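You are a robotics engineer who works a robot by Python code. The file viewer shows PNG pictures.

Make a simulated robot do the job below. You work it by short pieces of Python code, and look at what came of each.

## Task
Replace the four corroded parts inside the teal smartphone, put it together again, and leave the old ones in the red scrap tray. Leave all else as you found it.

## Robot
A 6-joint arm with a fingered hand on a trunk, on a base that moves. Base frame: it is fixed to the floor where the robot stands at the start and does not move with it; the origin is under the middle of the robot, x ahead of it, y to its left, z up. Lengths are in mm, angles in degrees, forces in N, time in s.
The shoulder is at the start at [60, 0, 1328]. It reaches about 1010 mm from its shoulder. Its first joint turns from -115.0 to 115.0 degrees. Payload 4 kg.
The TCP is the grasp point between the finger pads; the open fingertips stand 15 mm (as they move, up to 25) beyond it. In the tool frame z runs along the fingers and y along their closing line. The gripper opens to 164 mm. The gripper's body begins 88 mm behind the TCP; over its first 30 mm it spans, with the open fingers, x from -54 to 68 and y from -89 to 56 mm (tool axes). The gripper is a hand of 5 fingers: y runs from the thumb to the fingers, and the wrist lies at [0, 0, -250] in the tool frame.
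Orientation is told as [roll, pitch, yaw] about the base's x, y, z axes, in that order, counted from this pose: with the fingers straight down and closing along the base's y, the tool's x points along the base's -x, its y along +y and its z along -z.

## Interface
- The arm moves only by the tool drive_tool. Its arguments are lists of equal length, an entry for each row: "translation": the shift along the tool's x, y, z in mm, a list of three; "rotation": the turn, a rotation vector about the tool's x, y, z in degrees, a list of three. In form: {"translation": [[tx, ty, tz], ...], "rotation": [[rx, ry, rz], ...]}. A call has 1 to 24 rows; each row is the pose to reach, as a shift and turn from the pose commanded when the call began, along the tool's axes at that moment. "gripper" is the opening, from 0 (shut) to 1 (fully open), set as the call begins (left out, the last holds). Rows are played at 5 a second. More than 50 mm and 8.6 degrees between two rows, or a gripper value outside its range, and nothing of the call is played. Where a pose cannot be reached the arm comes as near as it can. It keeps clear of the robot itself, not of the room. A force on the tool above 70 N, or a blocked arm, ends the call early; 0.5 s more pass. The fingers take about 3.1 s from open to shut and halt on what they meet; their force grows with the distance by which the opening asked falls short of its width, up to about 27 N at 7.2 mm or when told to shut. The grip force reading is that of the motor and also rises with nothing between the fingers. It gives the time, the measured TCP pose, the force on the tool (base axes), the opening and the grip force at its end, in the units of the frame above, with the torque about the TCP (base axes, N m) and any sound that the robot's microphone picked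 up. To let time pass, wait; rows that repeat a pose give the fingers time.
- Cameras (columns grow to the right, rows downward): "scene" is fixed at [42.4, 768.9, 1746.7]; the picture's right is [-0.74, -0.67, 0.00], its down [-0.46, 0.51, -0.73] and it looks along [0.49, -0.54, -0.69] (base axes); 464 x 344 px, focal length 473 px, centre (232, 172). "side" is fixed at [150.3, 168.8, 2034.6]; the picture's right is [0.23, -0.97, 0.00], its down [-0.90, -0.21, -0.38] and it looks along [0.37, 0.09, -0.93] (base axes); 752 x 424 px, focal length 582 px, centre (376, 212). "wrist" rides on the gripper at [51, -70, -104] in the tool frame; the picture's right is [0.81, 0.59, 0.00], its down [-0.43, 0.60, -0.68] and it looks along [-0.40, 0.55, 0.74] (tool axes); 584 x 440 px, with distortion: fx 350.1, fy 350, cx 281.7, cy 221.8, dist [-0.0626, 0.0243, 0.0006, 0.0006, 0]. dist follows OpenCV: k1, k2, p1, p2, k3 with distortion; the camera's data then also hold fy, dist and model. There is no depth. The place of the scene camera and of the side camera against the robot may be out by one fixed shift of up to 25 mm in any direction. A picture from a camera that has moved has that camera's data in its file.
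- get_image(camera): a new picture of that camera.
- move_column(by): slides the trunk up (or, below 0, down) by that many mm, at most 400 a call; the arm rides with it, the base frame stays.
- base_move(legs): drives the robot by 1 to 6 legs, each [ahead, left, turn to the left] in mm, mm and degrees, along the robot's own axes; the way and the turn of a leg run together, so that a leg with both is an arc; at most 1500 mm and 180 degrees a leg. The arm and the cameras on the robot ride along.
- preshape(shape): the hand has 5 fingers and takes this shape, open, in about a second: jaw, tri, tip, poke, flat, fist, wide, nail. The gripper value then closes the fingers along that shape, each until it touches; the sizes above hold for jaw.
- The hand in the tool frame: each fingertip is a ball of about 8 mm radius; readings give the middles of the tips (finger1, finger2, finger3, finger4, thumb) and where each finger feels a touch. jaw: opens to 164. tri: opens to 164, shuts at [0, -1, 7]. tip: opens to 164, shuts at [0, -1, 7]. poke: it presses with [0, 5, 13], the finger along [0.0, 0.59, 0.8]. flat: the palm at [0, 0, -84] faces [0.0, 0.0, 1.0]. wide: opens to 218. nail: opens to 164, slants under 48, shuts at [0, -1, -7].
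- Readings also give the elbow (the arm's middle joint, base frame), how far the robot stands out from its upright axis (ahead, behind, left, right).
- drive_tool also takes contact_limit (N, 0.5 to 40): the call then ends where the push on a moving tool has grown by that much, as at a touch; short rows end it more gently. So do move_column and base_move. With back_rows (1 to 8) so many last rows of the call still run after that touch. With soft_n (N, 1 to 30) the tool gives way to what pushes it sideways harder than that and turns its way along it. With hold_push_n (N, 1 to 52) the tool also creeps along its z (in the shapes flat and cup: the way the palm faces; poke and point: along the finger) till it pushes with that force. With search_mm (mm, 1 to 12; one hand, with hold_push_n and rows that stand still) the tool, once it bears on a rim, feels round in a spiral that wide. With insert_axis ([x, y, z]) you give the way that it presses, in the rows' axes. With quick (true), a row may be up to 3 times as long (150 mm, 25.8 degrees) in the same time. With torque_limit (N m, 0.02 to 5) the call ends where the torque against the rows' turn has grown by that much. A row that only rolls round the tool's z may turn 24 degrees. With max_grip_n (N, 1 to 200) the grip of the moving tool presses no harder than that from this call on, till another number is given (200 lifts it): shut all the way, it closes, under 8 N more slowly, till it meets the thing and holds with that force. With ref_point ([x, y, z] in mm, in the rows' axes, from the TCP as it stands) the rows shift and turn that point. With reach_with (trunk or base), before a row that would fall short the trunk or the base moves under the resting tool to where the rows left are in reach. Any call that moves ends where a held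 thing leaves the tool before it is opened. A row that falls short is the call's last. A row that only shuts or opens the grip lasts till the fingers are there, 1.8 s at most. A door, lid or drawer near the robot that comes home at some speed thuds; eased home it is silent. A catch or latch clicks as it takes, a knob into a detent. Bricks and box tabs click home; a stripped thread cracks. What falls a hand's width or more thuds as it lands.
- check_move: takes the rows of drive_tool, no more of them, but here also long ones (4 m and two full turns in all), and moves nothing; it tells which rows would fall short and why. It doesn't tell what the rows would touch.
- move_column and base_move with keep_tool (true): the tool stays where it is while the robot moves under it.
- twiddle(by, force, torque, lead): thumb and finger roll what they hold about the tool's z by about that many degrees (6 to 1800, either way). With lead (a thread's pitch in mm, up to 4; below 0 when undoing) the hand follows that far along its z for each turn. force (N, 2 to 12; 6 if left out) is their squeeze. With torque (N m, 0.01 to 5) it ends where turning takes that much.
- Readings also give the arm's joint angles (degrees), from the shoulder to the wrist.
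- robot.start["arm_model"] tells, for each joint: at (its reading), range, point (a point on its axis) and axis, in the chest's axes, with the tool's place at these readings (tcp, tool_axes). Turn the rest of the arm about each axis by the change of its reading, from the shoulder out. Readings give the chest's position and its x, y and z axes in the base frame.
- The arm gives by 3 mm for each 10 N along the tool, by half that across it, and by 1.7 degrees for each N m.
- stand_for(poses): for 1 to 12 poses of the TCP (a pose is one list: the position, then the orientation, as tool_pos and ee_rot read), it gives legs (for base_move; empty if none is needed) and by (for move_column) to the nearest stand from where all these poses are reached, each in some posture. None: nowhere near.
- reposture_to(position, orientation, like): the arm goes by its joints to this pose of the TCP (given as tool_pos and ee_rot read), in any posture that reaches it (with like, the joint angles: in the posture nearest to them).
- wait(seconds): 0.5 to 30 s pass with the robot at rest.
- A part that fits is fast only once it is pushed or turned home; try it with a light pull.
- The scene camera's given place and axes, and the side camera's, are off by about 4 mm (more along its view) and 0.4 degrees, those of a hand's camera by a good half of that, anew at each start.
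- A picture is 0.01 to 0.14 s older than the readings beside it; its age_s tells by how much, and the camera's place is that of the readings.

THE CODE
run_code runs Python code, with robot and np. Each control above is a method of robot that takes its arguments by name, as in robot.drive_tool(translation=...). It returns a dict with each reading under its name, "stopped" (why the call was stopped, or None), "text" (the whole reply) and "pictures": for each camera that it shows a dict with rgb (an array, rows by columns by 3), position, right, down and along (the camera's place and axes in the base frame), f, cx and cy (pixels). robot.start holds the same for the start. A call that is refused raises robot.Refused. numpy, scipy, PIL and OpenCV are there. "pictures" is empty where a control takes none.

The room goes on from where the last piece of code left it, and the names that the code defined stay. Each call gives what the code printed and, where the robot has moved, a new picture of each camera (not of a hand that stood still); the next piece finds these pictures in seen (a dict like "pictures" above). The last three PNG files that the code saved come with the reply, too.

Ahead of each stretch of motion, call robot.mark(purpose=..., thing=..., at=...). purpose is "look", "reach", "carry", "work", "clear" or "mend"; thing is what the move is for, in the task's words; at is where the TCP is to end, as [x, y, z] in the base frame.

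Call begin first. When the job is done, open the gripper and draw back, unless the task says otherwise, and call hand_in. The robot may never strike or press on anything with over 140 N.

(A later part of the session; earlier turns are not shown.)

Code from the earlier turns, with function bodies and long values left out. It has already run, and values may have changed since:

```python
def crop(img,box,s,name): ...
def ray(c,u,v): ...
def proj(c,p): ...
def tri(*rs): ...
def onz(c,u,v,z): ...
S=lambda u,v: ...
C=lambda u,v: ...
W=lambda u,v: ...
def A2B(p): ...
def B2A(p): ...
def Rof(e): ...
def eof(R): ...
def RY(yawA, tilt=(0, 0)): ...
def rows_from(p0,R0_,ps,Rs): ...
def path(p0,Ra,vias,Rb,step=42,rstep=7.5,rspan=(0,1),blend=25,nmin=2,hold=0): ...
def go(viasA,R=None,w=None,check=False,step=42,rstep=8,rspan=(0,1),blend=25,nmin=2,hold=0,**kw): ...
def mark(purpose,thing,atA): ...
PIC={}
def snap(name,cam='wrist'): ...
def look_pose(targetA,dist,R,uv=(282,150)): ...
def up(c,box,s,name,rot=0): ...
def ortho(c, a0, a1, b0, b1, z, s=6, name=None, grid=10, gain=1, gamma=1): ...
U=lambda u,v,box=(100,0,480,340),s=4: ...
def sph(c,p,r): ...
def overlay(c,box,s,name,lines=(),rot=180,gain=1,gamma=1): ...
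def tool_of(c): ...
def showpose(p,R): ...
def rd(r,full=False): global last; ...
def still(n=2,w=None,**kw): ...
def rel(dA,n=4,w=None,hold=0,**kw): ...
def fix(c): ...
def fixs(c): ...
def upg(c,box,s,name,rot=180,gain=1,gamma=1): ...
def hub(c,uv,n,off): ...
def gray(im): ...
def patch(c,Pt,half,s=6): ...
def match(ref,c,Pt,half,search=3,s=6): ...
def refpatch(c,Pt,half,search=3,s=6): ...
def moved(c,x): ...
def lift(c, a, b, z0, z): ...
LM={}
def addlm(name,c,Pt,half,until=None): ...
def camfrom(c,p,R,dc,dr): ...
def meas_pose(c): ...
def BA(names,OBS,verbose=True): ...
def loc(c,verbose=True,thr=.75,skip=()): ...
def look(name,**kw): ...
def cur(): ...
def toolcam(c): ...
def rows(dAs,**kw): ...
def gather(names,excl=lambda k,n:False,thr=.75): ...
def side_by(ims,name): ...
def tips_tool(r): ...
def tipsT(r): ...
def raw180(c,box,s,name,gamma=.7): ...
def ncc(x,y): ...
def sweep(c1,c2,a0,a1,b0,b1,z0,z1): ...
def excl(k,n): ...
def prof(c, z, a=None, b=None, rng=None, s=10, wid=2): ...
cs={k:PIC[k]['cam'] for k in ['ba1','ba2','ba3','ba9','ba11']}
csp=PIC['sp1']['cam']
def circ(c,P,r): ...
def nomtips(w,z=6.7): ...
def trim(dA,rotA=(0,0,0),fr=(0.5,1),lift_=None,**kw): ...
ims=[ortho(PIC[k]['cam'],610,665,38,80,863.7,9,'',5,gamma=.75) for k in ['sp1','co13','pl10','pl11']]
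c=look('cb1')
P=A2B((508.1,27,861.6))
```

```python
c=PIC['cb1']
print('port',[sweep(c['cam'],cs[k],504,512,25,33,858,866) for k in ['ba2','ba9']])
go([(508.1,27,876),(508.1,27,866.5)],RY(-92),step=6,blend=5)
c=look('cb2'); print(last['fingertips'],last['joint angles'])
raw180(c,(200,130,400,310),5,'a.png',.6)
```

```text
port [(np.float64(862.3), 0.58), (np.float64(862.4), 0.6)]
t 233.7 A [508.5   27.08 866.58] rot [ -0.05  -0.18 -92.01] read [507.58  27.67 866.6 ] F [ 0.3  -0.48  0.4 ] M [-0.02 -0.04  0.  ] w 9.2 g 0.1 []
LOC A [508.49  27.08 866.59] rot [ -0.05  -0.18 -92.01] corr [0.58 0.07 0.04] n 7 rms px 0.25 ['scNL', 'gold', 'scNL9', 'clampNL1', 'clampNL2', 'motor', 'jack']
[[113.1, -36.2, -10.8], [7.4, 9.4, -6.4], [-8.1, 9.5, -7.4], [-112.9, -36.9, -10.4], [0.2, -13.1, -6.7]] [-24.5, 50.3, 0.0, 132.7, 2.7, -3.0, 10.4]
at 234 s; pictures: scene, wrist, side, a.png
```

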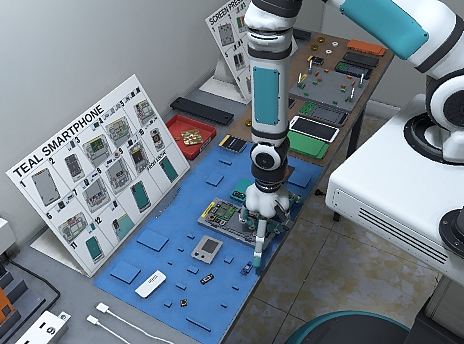

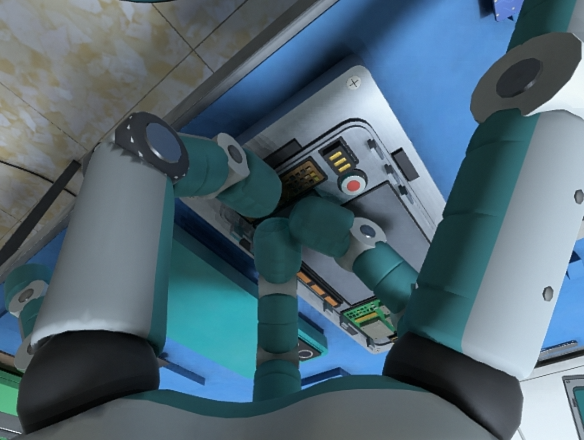

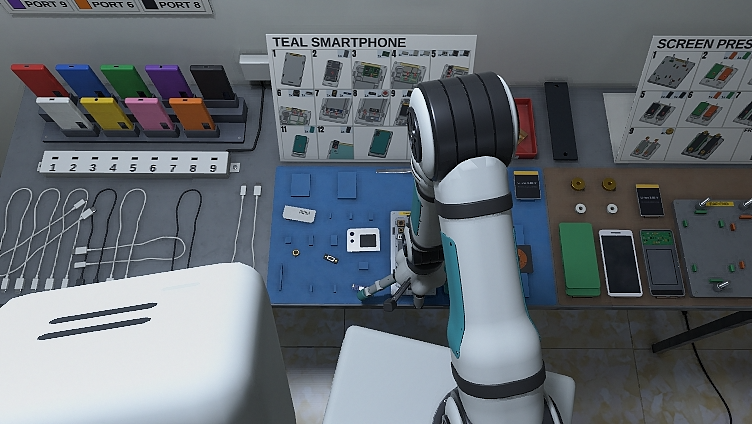

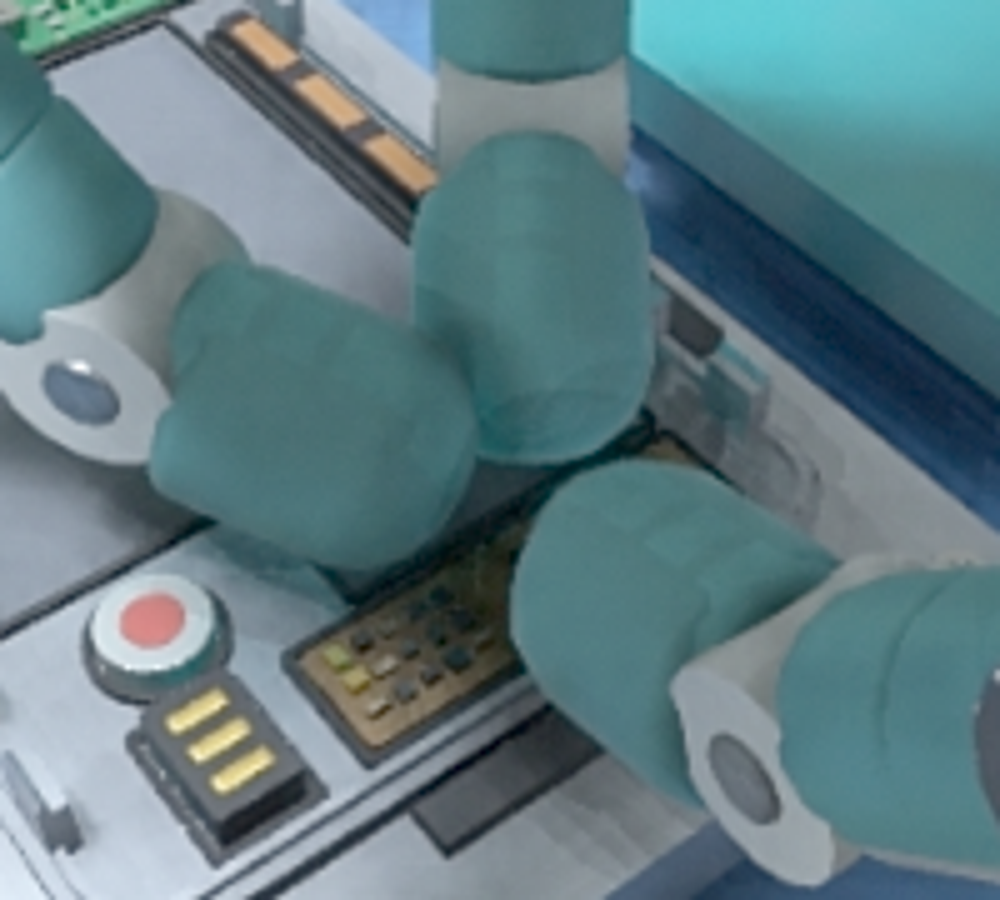

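```python
rel((-0.3,0,-6),n=8,contact_limit=1.2)
c=look('cb3'); print(last['fingertips'])
```

```text
t 235.5 A [507.88  26.99 861.11] rot [  0.03  -0.15 -91.99] read [507.39  25.56 860.2 ] F [0.09 0.39 0.9 ] M [-0.01 -0.04 -0.01] w 9.2 g 0.0 []
LOC A [507.8   26.99 861.16] rot [  0.03  -0.15 -92.04] corr [0.33 0.26 0.52] n 7 rms px 0.28 ['scNL', 'gold', 'scNL9', 'clampNL1', 'clampNL2', 'motor', 'jack']
[[113.1, -36.2, -10.8], [7.4, 9.4, -6.4], [-8.1, 9.5, -7.4], [-112.9, -36.9, -10.4], [0.2, -13.1, -6.7]]
at 236 s; pictures: scene, wrist, side
```

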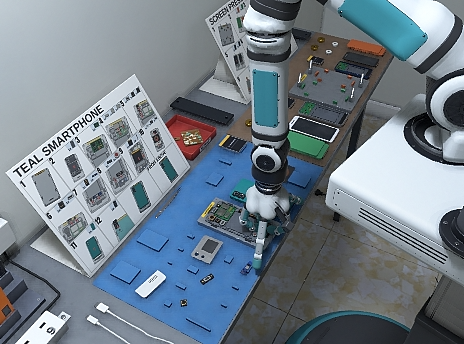

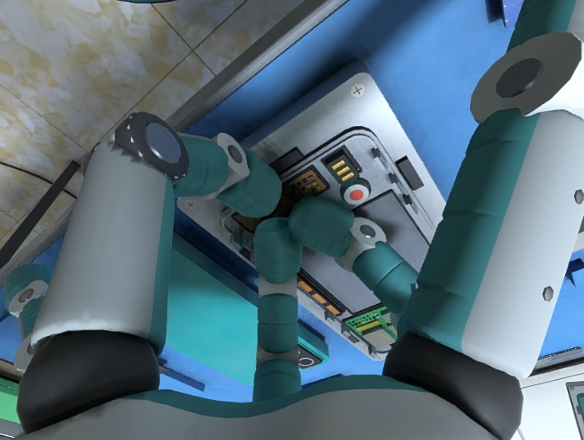

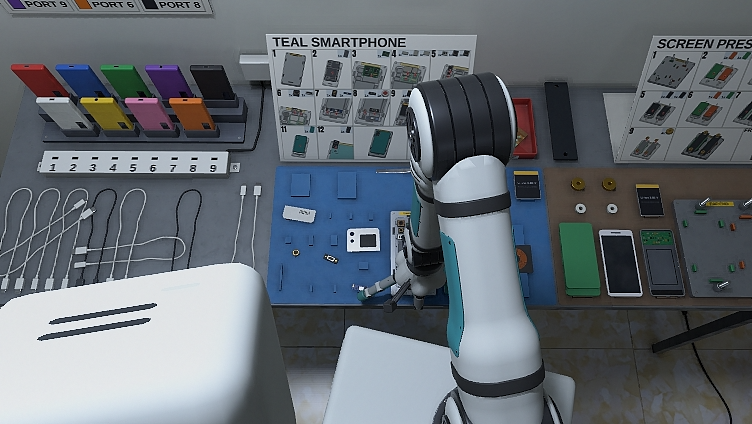

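```python
still(2,w=0.2,max_grip_n=1)
print(last['fingertips'])
```

```text
t 236.6 A [507.9   27.08 861.34] rot [  0.03  -0.15 -92.  ] read [507.41  25.66 860.4 ] F [ 0.86 -0.72  2.1 ] M [-0.01  0.   -0.02] w 2.0 g 0.6 ['mean force: [0.19, -0.38, 2.14]', 'touch: [-, [3.1, 4.1, -2.6], -, -, [4.2, -5.1, 1.0]]']
[[111.6, -35.9, -9.0], [6.4, 7.4, -7.3], [-7.4, 8.6, -7.5], [-111.3, -36.5, -8.7], [0.0, -9.8, -7.1]]
at 237 s; pictures: scene, wrist, side
```

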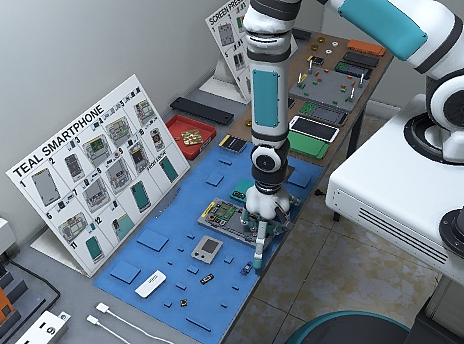

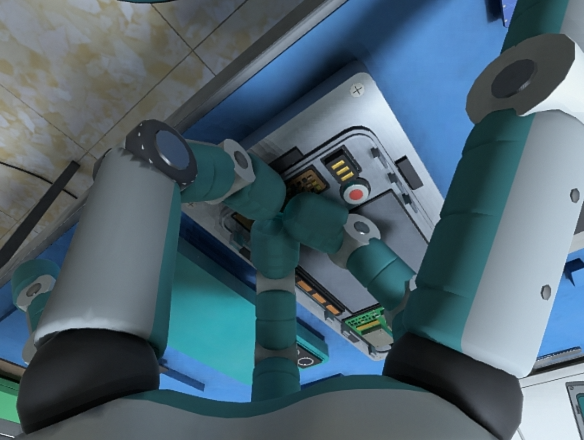

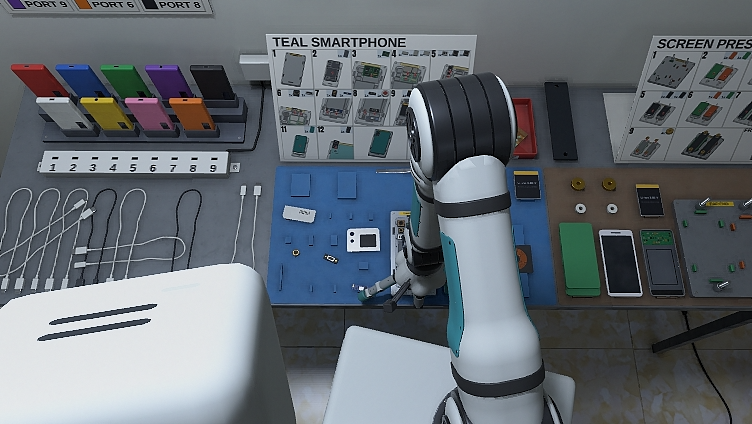

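```python
still(2,w=0,max_grip_n=4)
print(last['fingertips'])
```

```text
t 237.5 A [507.76  27.03 861.23] rot [  0.01  -0.15 -91.98] read [507.29  25.58 860.3 ] F [1.04 0.06 2.2 ] M [ 0.02 -0.    0.02] w 2.2 g 4.1 ['mean force: [0.37, -0.07, 1.62]', 'touch: [-, [1.8, 5.0, -2.1], [-4.4, 3.9, -1.3], -, [3.3, -4.5, 1.4]]']
[[102.0, -33.7, -2.1], [6.6, 7.6, -7.1], [-7.4, 8.6, -7.5], [-99.5, -32.1, -0.1], [0.0, -9.8, -7.1]]
at 238 s; pictures: scene, wrist, side
```

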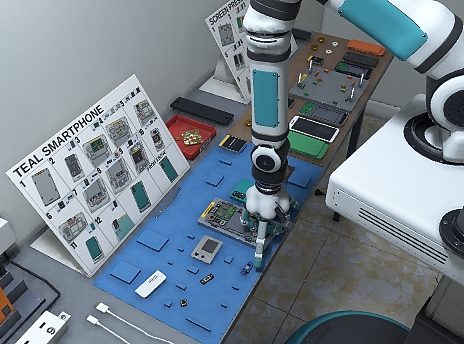

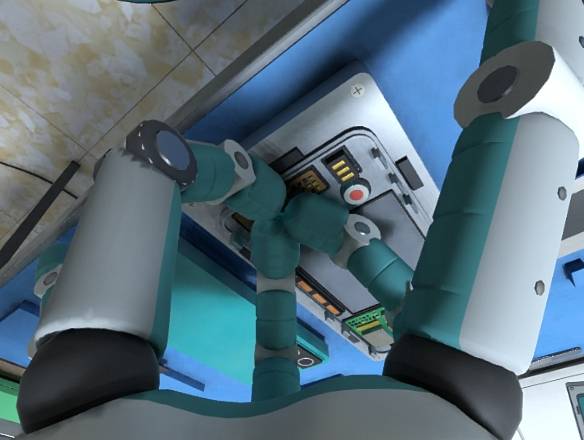

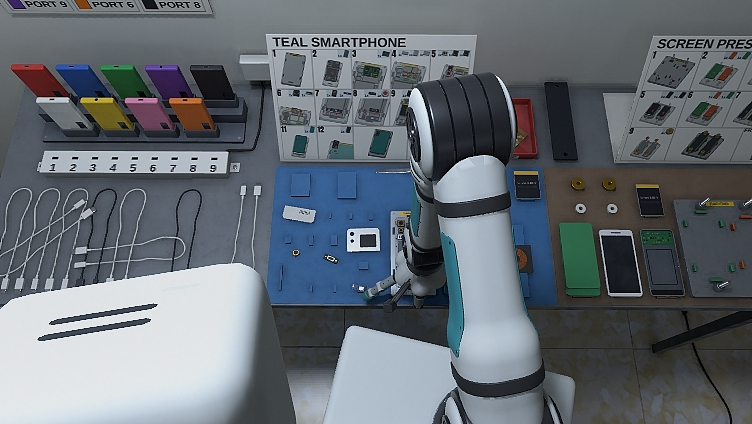

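```python
mark('work','corroded charging board',(507.8,27,866))
still(2,w=0,max_grip_n=11)
print(last['fingertips'])
```

```text
t 238.4 A [507.66  27.05 861.14] rot [  0.03  -0.16 -92.03] read [507.31  25.68 860.2 ] F [-0.82 -0.42  1.1 ] M [ 0.01 -0.    0.02] w 2.7 g 10.9 ['mean force: [0.31, -0.34, 0.99]', 'touch: [-, [4.1, 4.1, -1.3], [-3.9, 3.2, -0.8], -, [3.2, -4.6, 0.0]]']
[[91.0, -29.8, 3.3], [6.6, 7.6, -7.1], [-7.4, 8.6, -7.5], [-91.1, -30.0, 4.1], [0.0, -9.8, -7.1]]
at 238 s; pictures: scene, wrist, side
```

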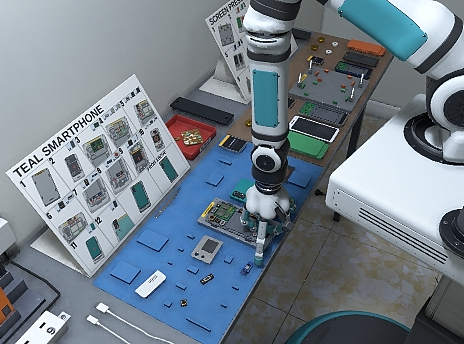

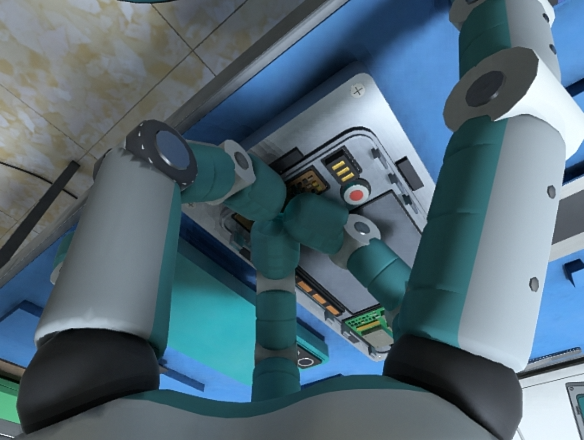

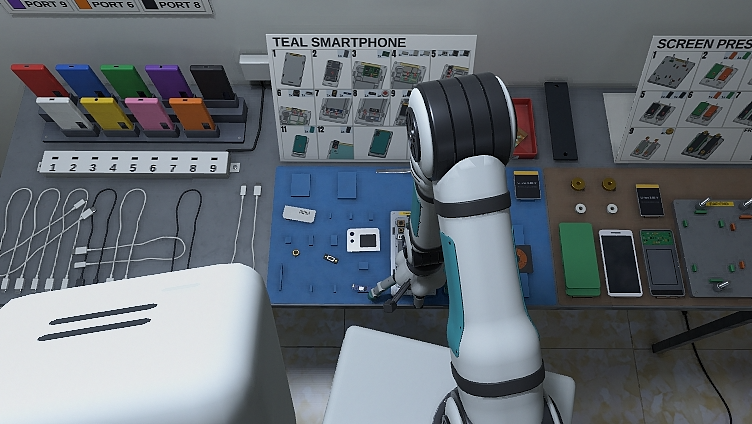

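```python
r=rows([(0,0,1),(0,0,2.2),(0,0,3.4),(0,0,4.6)])
print(last['fingertips'])
if 'pop' in r['text'] and not r['stopped']:
    mark('carry','corroded charging board',(507.8,27,878))
    r=rel((0,0,12),n=3,max_grip_n=4); print(last['fingertips'])
c=look('cb4')
raw180(c,(200,130,400,310),5,'a.png',.6)
```

```text
t 239.6 A [508.2   27.53 864.9 ] rot [ -0.11  -0.26 -91.99] read [507.97  27.17 864.4 ] F [-0.15  0.24 -0.4 ] M [ 0.01 -0.    0.01] w 2.7 g 11.0 ['touch: [-, [3.7, 4.4, -0.9], [-4.2, 4.4, -0.8], -, [-0.4, -3.9, 0.3]]', 'heard: pop']
[[90.8, -29.0, 4.5], [6.1, 8.0, -6.8], [-7.4, 8.6, -7.5], [-89.1, -29.7, 5.1], [0.2, -9.5, -6.8]]
t 240.6 A [507.44  27.21 877.06] rot [ -0.08  -0.22 -92.  ] read [507.38  26.39 876.  ] F [ 0.04  0.61 -0.5 ] M [-0.01  0.    0.  ] w 2.3 g 4.6 ['touch: [-, [4.2, 4.5, -0.4], [-4.2, 3.9, -0.5], -, [1.3, -4.5, -0.1]]']
[[91.0, -30.0, 4.3], [6.3, 8.5, -6.6], [-7.4, 8.6, -7.5], [-91.9, -30.0, 3.8], [0.2, -9.5, -6.8]]
LOC A [507.44  27.21 877.06] rot [ -0.08  -0.22 -92.  ] corr [0.49 0.56 0.12] n 9 rms px 0.35 ['s5a', 'scNL', 'gold', 'shC', 'scNL9', 'clampNL1', 'clampNL2', 'motor', 'jack']
at 241 s; pictures: scene, wrist, side, a.png
```

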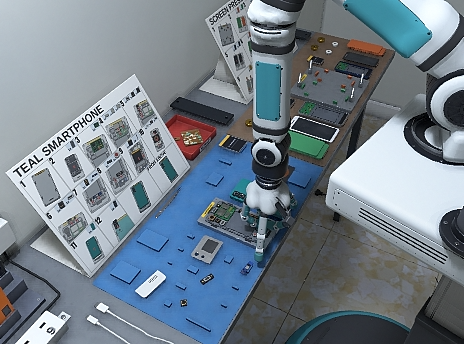

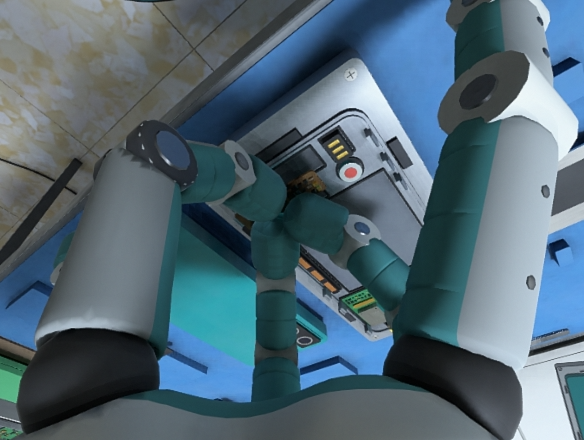

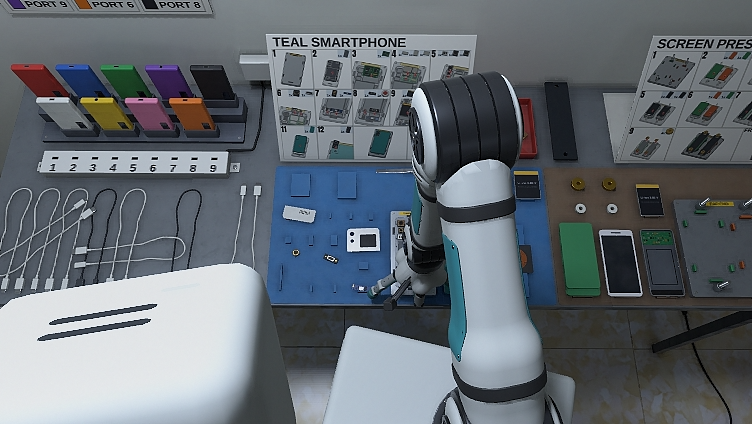

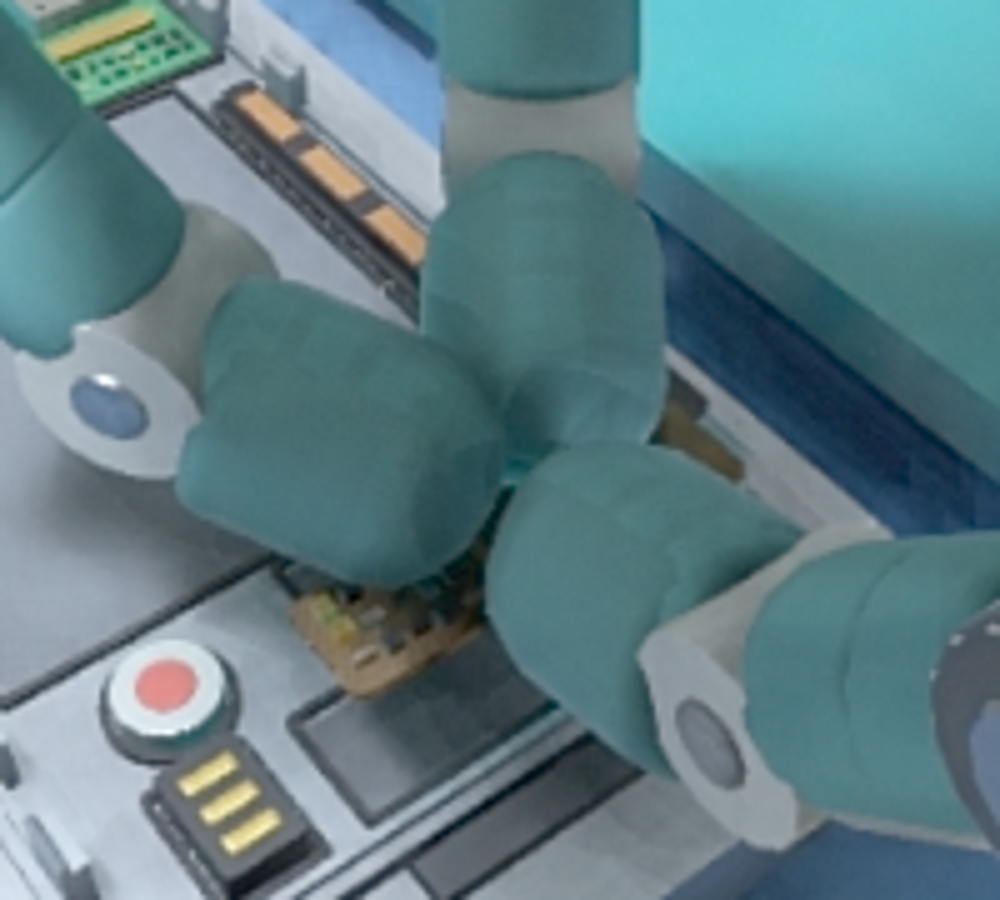

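```python
for n in ['port','cbL']: LM.pop(n,None)
mark('carry','corroded charging board',(830,-154,851))
go([(545,15,893),(760,-140,903),(830,-154,888)],RY(-70),step=32,rspan=(.2,1),max_grip_n=2.5)
print(last['fingertips'])
c=look('cb5')
side_by([ortho(c['cam'],780,960,-270,-90,869,3.5,'',20),ortho(c['cam'],780,960,-270,-90,848,3.5,'',20)],'a.png')
```

```text
t 244.3 A [ 829.65 -154.48  887.59] rot [  0.57   0.15 -69.96] read [ 829.47 -154.67  887.  ] F [ 0.02  0.1  -0.3 ] M [ 0.01 -0.   -0.01] w 2.6 g 2.2 ['touch: [-, [3.4, 5.5, -2.0], [-2.0, 4.7, -2.8], -, [-1.5, -3.8, 0.1]]']
[[102.5, -33.2, -3.0], [6.3, 8.5, -6.6], [-7.4, 8.6, -7.5], [-102.5, -33.9, -3.1], [0.2, -9.5, -6.8]]
LOC A [ 829.65 -154.48  887.59] rot [  0.57   0.15 -69.96] corr [0. 0. 0.] n 0 rms px -1.00 []
at 244 s; pictures: scene, wrist, side, a.png
```

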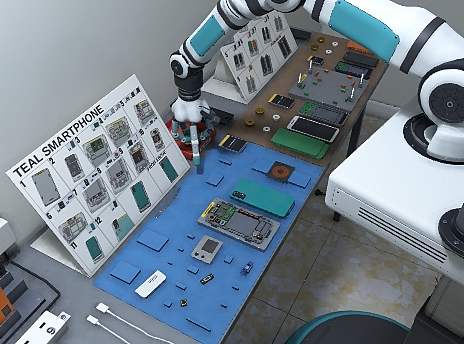

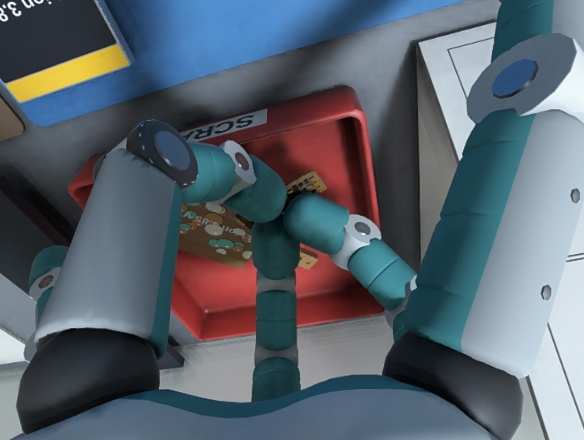

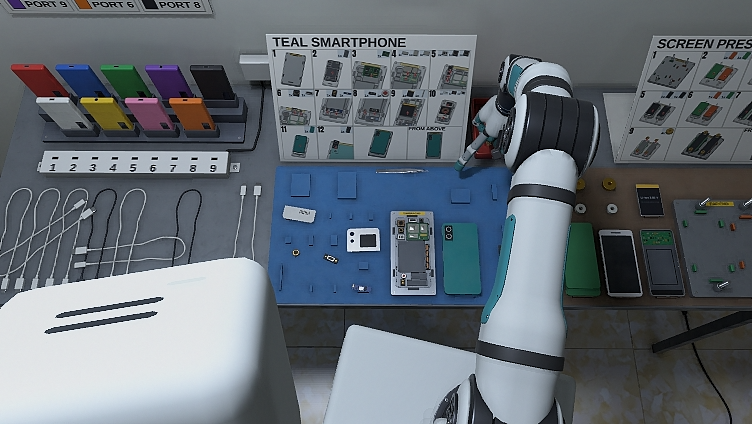

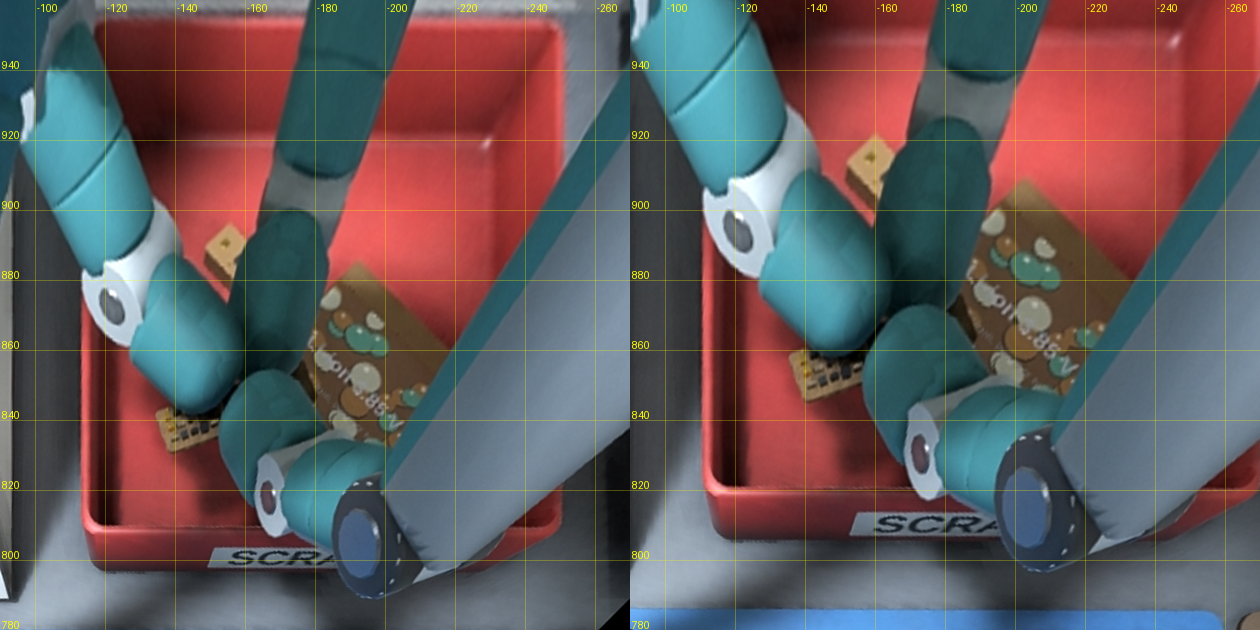

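```python
r=go([(836,-154,861)],RY(-70),step=7,contact_limit=2)
p,_=cur(); pA=B2A(p)
mark('clear','corroded charging board',(pA[0]-8,pA[1],900))
rows([(0,0,0),(0,0,0),(0,0,6),(-2,0,20),(-8,0,38)],w=16)
c=look('cb6')
```

```text
t 246.3 A [ 835.72 -155.14  863.5 ] rot [ -0.23  -0.02 -69.96] read [ 835.24 -154.59  863.7 ] F [ 0.96 -0.74  1.  ] M [-0.04  0.04  0.01] w 2.6 g 2.6 ['touch: [-, [2.8, 4.9, -1.9], [-2.6, 5.1, -3.0], -, [0.0, -10.0, -0.9]]', "stopped in row 6: the force on the tool changed by as much as was asked; the commanded pose now lies on the row's line, as far along as the tool got"]
t 248.6 A [ 827.96 -155.01  901.5 ] rot [ -0.12  -0.04 -69.88] read [ 828.1  -154.34  902.3 ] F [-0.49  0.12  0.1 ] M [-0.    0.03 -0.04] w 16.3 g 0.1 []
LOC A [ 827.96 -155.01  901.5 ] rot [ -0.12  -0.04 -69.88] corr [0. 0. 0.] n 0 rms px -1.00 []
at 249 s; pictures: scene, wrist, side
```

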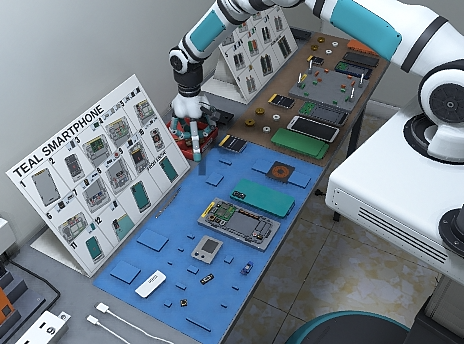

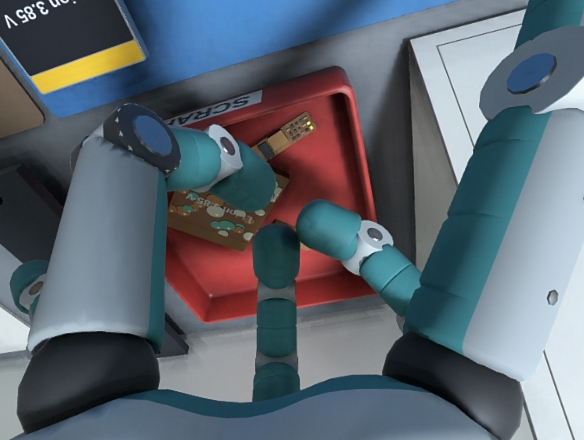

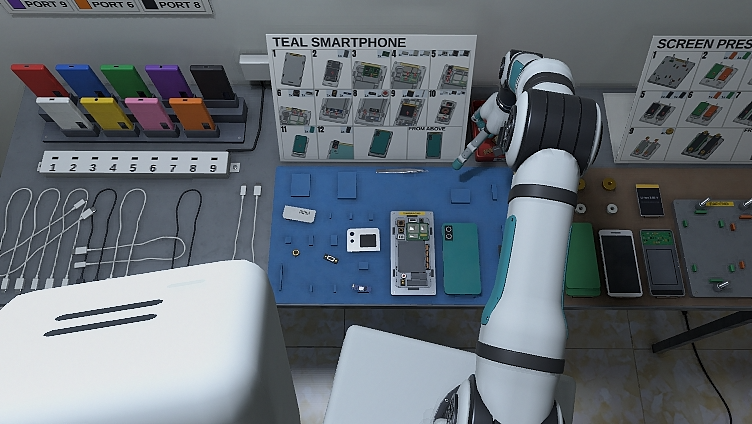

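```python
mark('reach','corroded camera',(642,58.4,877))
go([(740,-90,908),(685,20,897)],RY(-90),step=38)
rd(robot.preshape(shape='tri'))
c=look('cm1')
ims=[ortho(c['cam'],610,665,38,80,z,12,'',5,gamma=.75) for z in [863]]+[ortho(PIC['ba11']['cam'],610,665,38,80,863,12,'',5,gamma=.75)]
side_by(ims,'a.png')
```

```text
t 250.5 A [683.16  21.81 897.03] rot [ -0.36  -0.1  -90.22] read [684.55  21.7  896.7 ] F [1.24 0.02 0.2 ] M [0.   0.02 0.  ] w 16.3 g 0.1 []
t 251.4 A [683.65  21.55 897.04] rot [ -0.49  -0.04 -90.16] read [684.9   21.41 896.7 ] F [ 0.02  0.51 -0.5 ] M [-0.03  0.05  0.  ] w 157.9 g 0.0 []
LOC A [683.65  21.54 897.05] rot [ -0.49  -0.04 -90.16] corr [-0.64  0.45 -0.16] n 3 rms px 0.23 ['scFL', 'labL', 'txt']
at 252 s; pictures: scene, wrist, side, a.png
```

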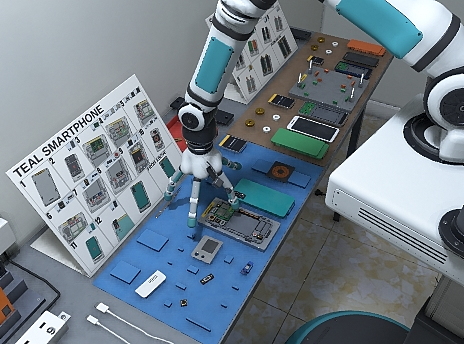

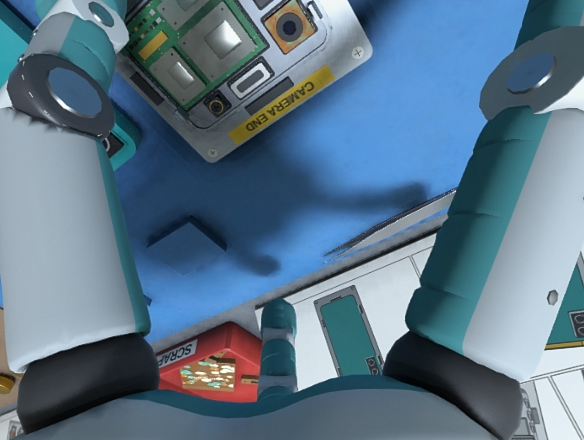

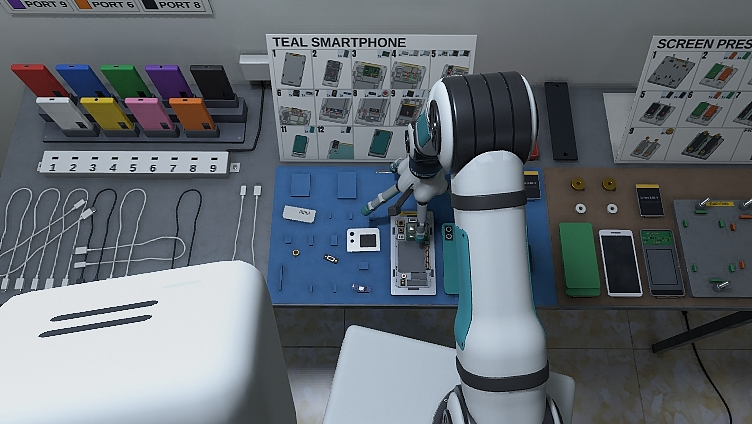

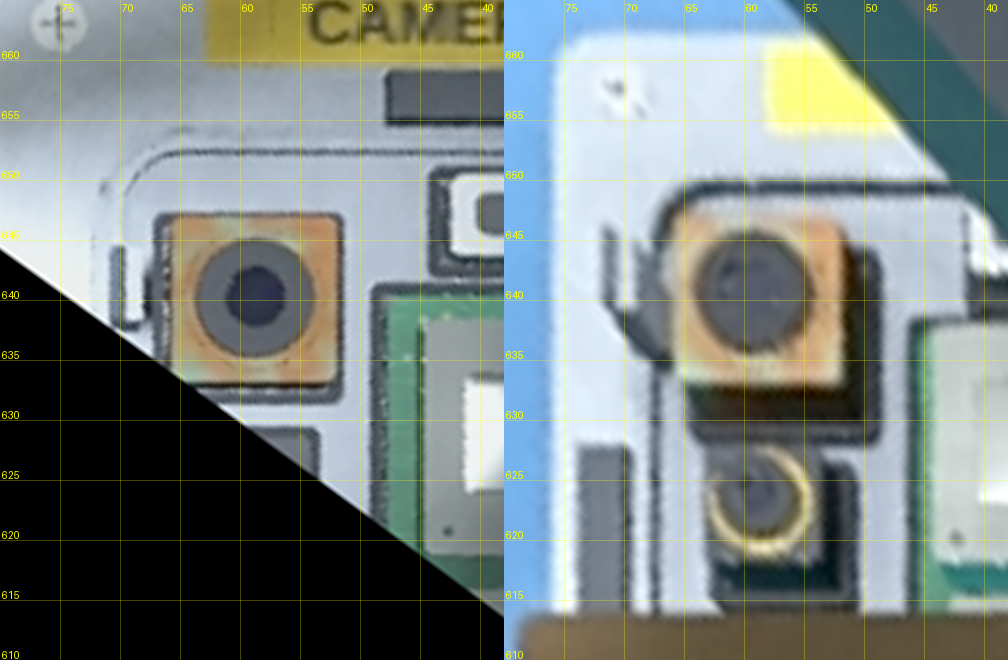

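```python
cm=PIC['cm1']['cam']
for k in ['ba11','ba2','co11']:
    c2=PIC[k]['cam']
    print(k,'lens',sweep(cm,c2,636,644.5,54.5,63.5,861,866),'N',prof(c2,863,b=59,rng=(630,635),wid=4),'R',prof(c2,863,a=640,rng=(49,53.5),wid=4))
print('cm1','N',prof(cm,863,b=58,rng=(630,635),wid=4),'R',prof(cm,863,a=640,rng=(49,53.5),wid=4),'F',prof(cm,863,b=58,rng=(645.8,650),wid=4),'L',prof(cm,863,a=635,rng=(64,68),wid=1))
```

```text
ba11 lens (np.float64(863.7), 0.52) N [(633.05, 266)] R [(51.85, 293)]
ba2 lens (np.float64(863.9), 0.53) N [(633.15, 237)] R [(51.95, 260)]
co11 lens (np.float64(863.8), 0.58) N [(633.15, 247)] R [(51.95, 275)]
cm1 N [(633.15, 493), (632.55, -442), (632.15, 208), (631.25, -532)] R [(51.95, 317), (51.35, -513)] F [(647.35, 397), (646.85, -200)] L [(67.25, 154), (65.65, -368)]
at 252 s; pictures: none, as the robot has not moved
```

```python
go([(655,48,893),(642,58.4,888),(642,58.4,882)],RY(-90),w=6,step=5,blend=6,max_grip_n=10)
c=look('cm2'); print(last['fingertips'])
```

```text
t 255.4 A [642.54  58.04 882.49] rot [ -0.03   0.19 -90.16] read [643.01  58.54 880.8 ] F [-1.01  0.96 -0.5 ] M [ 0.03  0.02 -0.04] w 5.2 g 0.0 []
LOC A [642.54  58.04 882.49] rot [ -0.03   0.19 -90.16] corr [-0.57  0.06  0.41] n 5 rms px 0.25 ['clampL1', 'clampL2', 's5a', 'sim', 'shB2']
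[[110.4, -36.6, -8.1], [6.5, 7.4, 6.2], [-7.0, 8.2, 6.1], [-110.6, -36.7, -8.7], [0.7, -11.2, 6.9]]
at 255 s; pictures: scene, wrist, side
```

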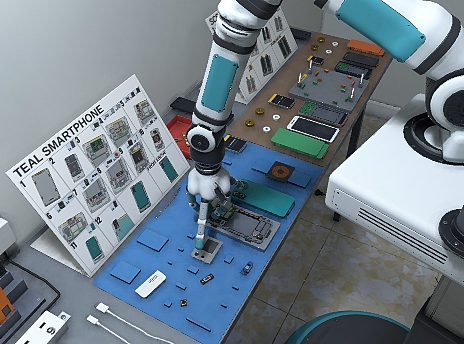

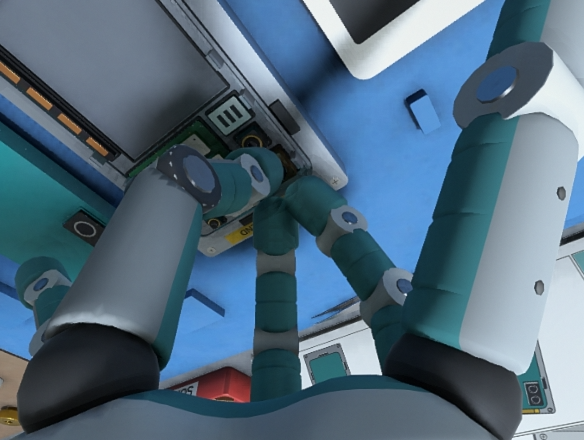

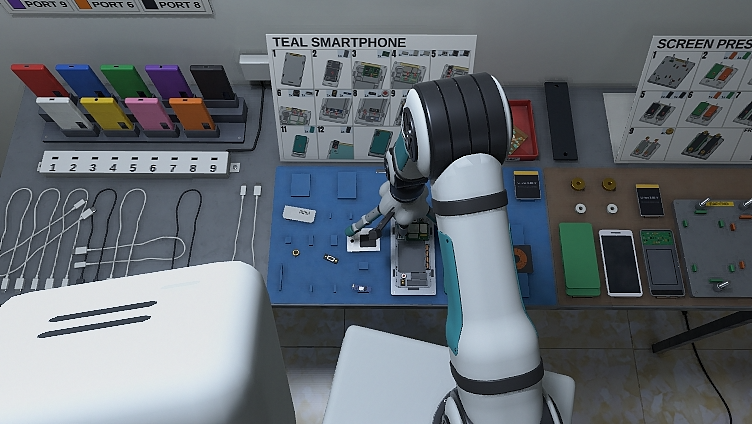

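```python
for i,a in enumerate([580,566.5,553]): addlm('ant%d'%i,csp,lift(csp,a,3.7,860,861.5),4)
c=loc(PIC['cm2'])
for n,uv in c['ob']: print(n,(proj(c['cam'],A2B(LM[n]['P']))[0]-uv).round(2))
go([(642.6,58.5,876.85)],RY(-90),step=1.2,nmin=4,contact_limit=1.5)
c=look('cm3'); print(last['fingertips'])
```

```text
LOC A [642.56  58.07 882.63] rot [ -0.07   0.15 -90.07] corr [-0.54  0.09  0.56] n 8 rms px 0.30 ['clampL1', 'clampL2', 's5a', 'sim', 'shB2', 'ant0', 'ant1', 'ant2']
clampL1 [ 0.12 -0.2 ]
clampL2 [ 0.55 -0.47]
s5a [-0.07  0.57]
sim [-0.01 -0.21]
shB2 [-0.27 -0.35]
ant0 [-0.23  0.11]
ant1 [0.13 0.29]
ant2 [-0.06  0.36]
t 257.2 A [642.7   58.15 878.42] rot [  0.17  -0.1  -90.1 ] read [642.78  57.98 878.  ] F [-0.83  0.4   1.8 ] M [-0.01  0.01  0.02] w 5.2 g 0.0 ['touch: [-, -, -, -, [-0.2, -10.2, 13.8]]', "stopped in row 7: the force on the tool changed by as much as was asked; the commanded pose now lies on the row's line, as far along as the tool got"]
LOC A [642.7   58.14 878.42] rot [  0.17  -0.1  -90.1 ] corr [-0.5   0.24  0.19] n 7 rms px 0.32 ['clampL1', 'clampL2', 's5a', 'sim', 'shB2', 'ant0', 'ant1']
[[110.4, -35.8, -9.1], [7.6, 8.5, 6.8], [-7.3, 9.0, 7.4], [-110.6, -36.7, -8.7], [0.7, -11.2, 6.9]]
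at 257 s; pictures: scene, wrist, side
```

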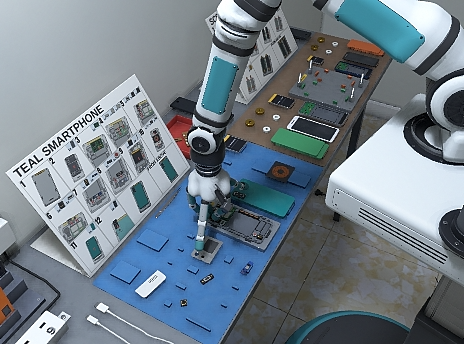

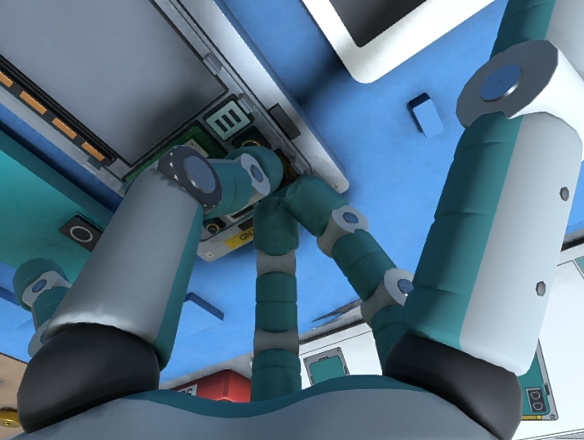

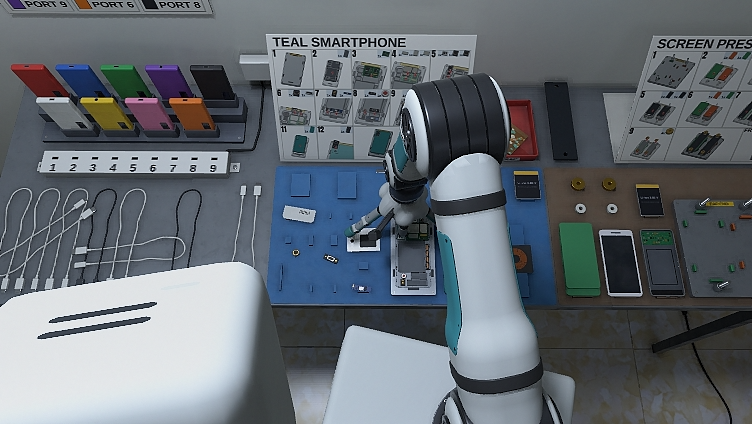

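```python
rows([(0,0.2,.3)]*4,w=0.2,max_grip_n=1)
print(last['fingertips'])
```

```text
t 258.7 A [642.49  58.34 879.02] rot [  0.12  -0.12 -90.04] read [642.09  57.22 877.3 ] F [-2.94 -1.15  0.5 ] M [0.   0.06 0.01] w 0.0 g 0.8 ['mean force: [-1.49, -0.29, 2.3]', 'touch: [-, -, -, -, [-0.4, -9.6, 15.8]]']
[[109.4, -36.2, -8.2], [7.0, 5.6, 7.1], [-6.5, 6.7, 7.7], [-107.5, -35.6, -6.9], [-0.1, -9.3, 6.4]]
at 259 s; pictures: scene, wrist, side
```

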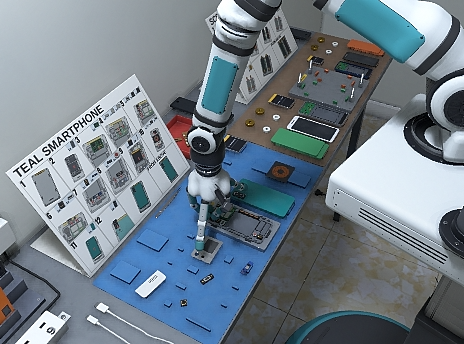

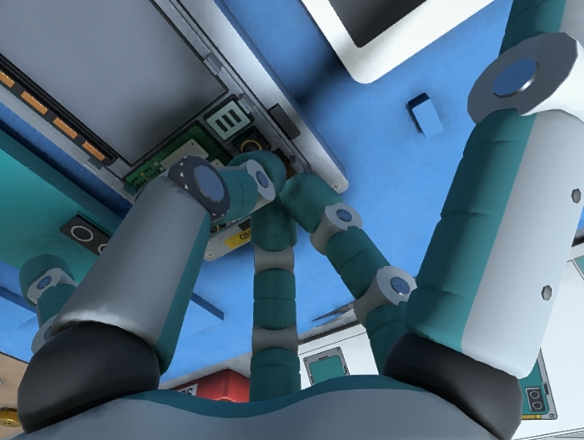

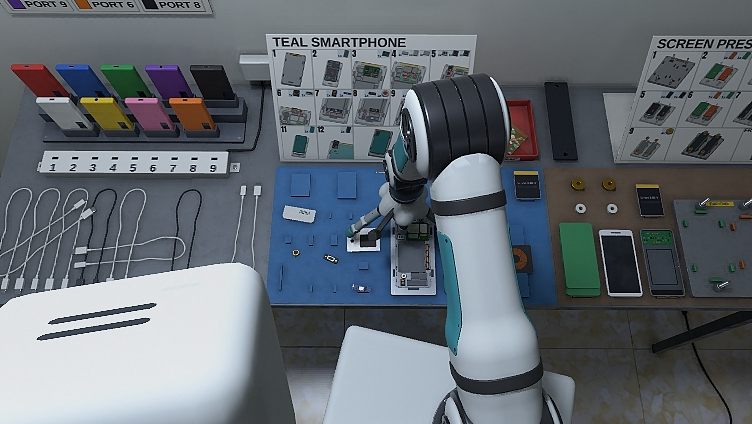

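```python
rows([(-.7,-.2,-.1),(-1.3,-.3,-.2),(-1.3,-.3,-.2)])
print(last['fingertips'])
c=look('cm4')
raw180(c,(230,190,370,310),7,'a.png',.5)
```

```text
t 259.4 A [642.29  58.31 879.01] rot [  0.22  -0.05 -90.04] read [641.89  57.27 877.3 ] F [-1.16  1.2   1.7 ] M [-0.    0.04  0.  ] w 0.0 g 0.8 ['touch: [-, -, -, -, [-0.4, -8.2, 16.6]]']
[[104.8, -34.9, -5.0], [6.6, 6.0, 7.9], [-6.5, 6.7, 7.7], [-107.5, -35.6, -6.9], [-0.1, -9.3, 6.4]]
LOC A [642.29  58.31 879.02] rot [  0.22  -0.05 -90.04] corr [0.13 0.61 0.66] n 8 rms px 0.35 ['clampL1', 'clampL2', 's5a', 'sim', 'shB2', 'ant0', 'ant1', 'ant2']
at 259 s; pictures: scene, wrist, side, a.png
```

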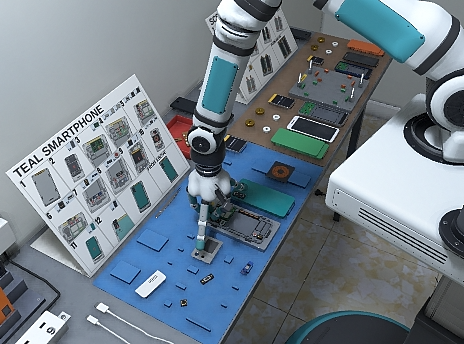

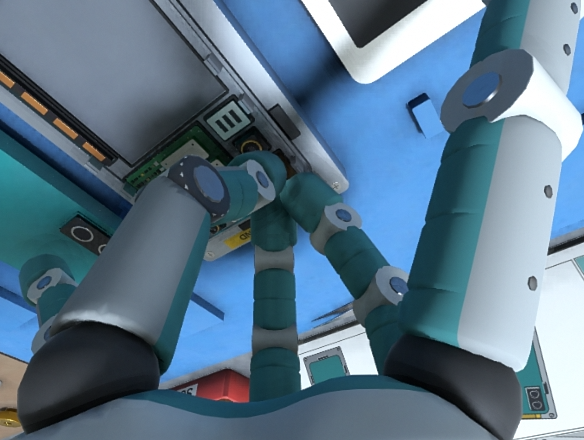

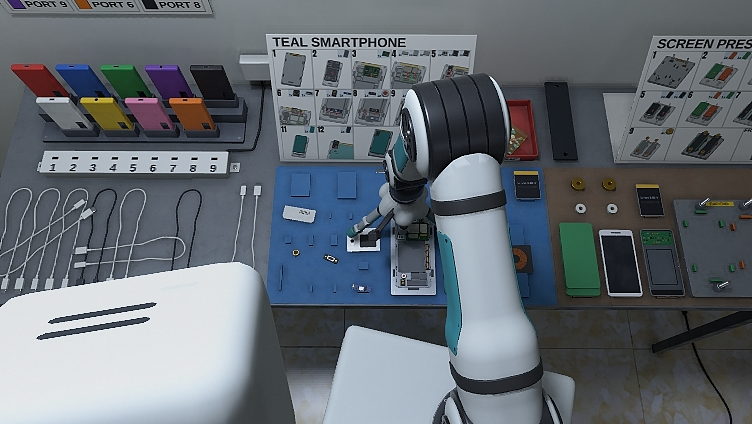

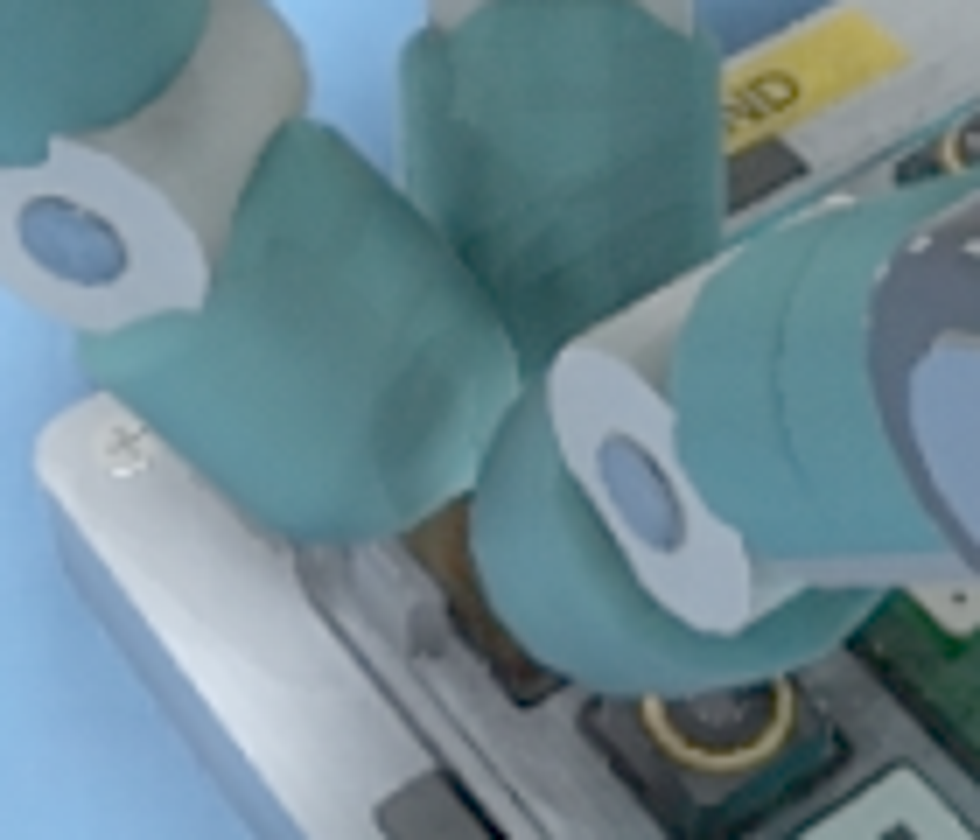

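```python
rows([(-.5,0,0),(-.9,0,0),(-.9,0,0),(-.9,0,0)],w=0,max_grip_n=3)
print(last['fingertips'])
```

```text
t 260.7 A [641.71  58.28 878.86] rot [  0.28  -0.04 -90.05] read [641.22  58.76 878.7 ] F [0.85 1.44 0.4 ] M [ 0.06 -0.05  0.  ] w 0.0 g 3.3 ['mean force: [0.29, 1.33, 0.97]', 'touch: [-, [4.9, 5.2, 12.7], -, -, [0.4, -8.8, 14.6]]']
[[106.2, -33.8, -4.8], [6.9, 5.1, 6.5], [-6.5, 6.7, 7.7], [-104.0, -33.7, -3.3], [0.4, -7.5, 7.0]]
at 261 s; pictures: scene, wrist, side
```

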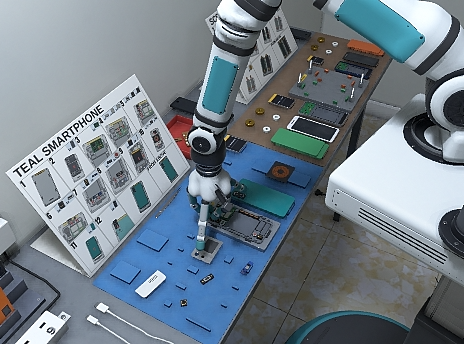

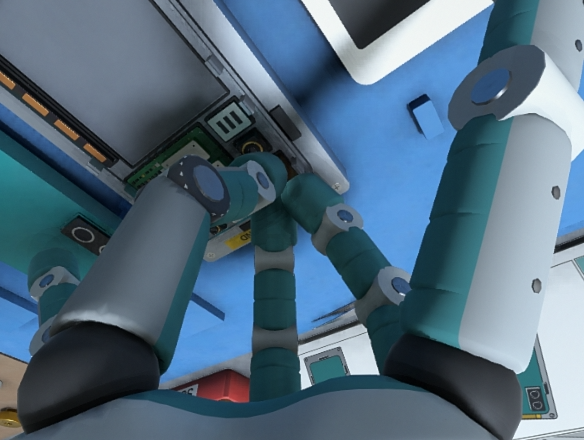

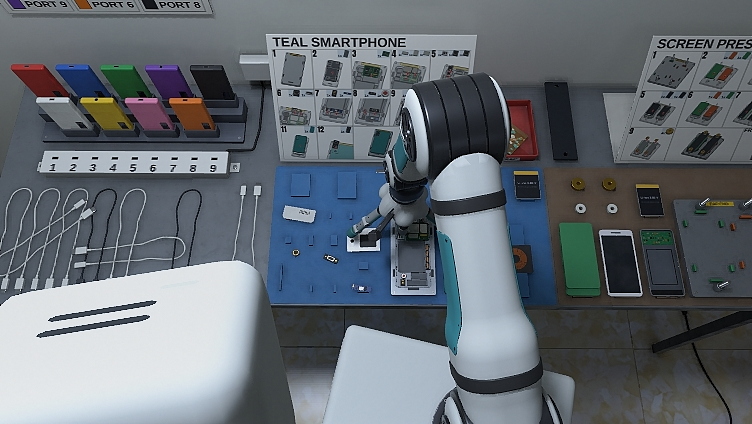

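```python
mark('work','corroded camera',(641.7,58.5,884))
rows([(0,.4,0)]*4,w=0,max_grip_n=11)
print(last['fingertips'])
```

```text
t 262.0 A [641.57  58.24 878.96] rot [  0.28  -0.03 -90.07] read [641.1   58.69 878.8 ] F [1.19 1.57 0.2 ] M [ 0.04 -0.08  0.  ] w 0.2 g 9.3 ['mean force: [0.64, 1.26, 0.73]', 'touch: [-, [6.3, 4.6, 14.6], [-4.8, 4.4, 12.6], -, [0.2, -9.7, 15.0]]']
[[91.9, -29.9, 4.7], [7.1, 6.6, 8.3], [-6.5, 6.7, 7.7], [-94.4, -31.2, 2.6], [0.4, -8.6, 5.5]]
at 262 s; pictures: scene, wrist, side
```

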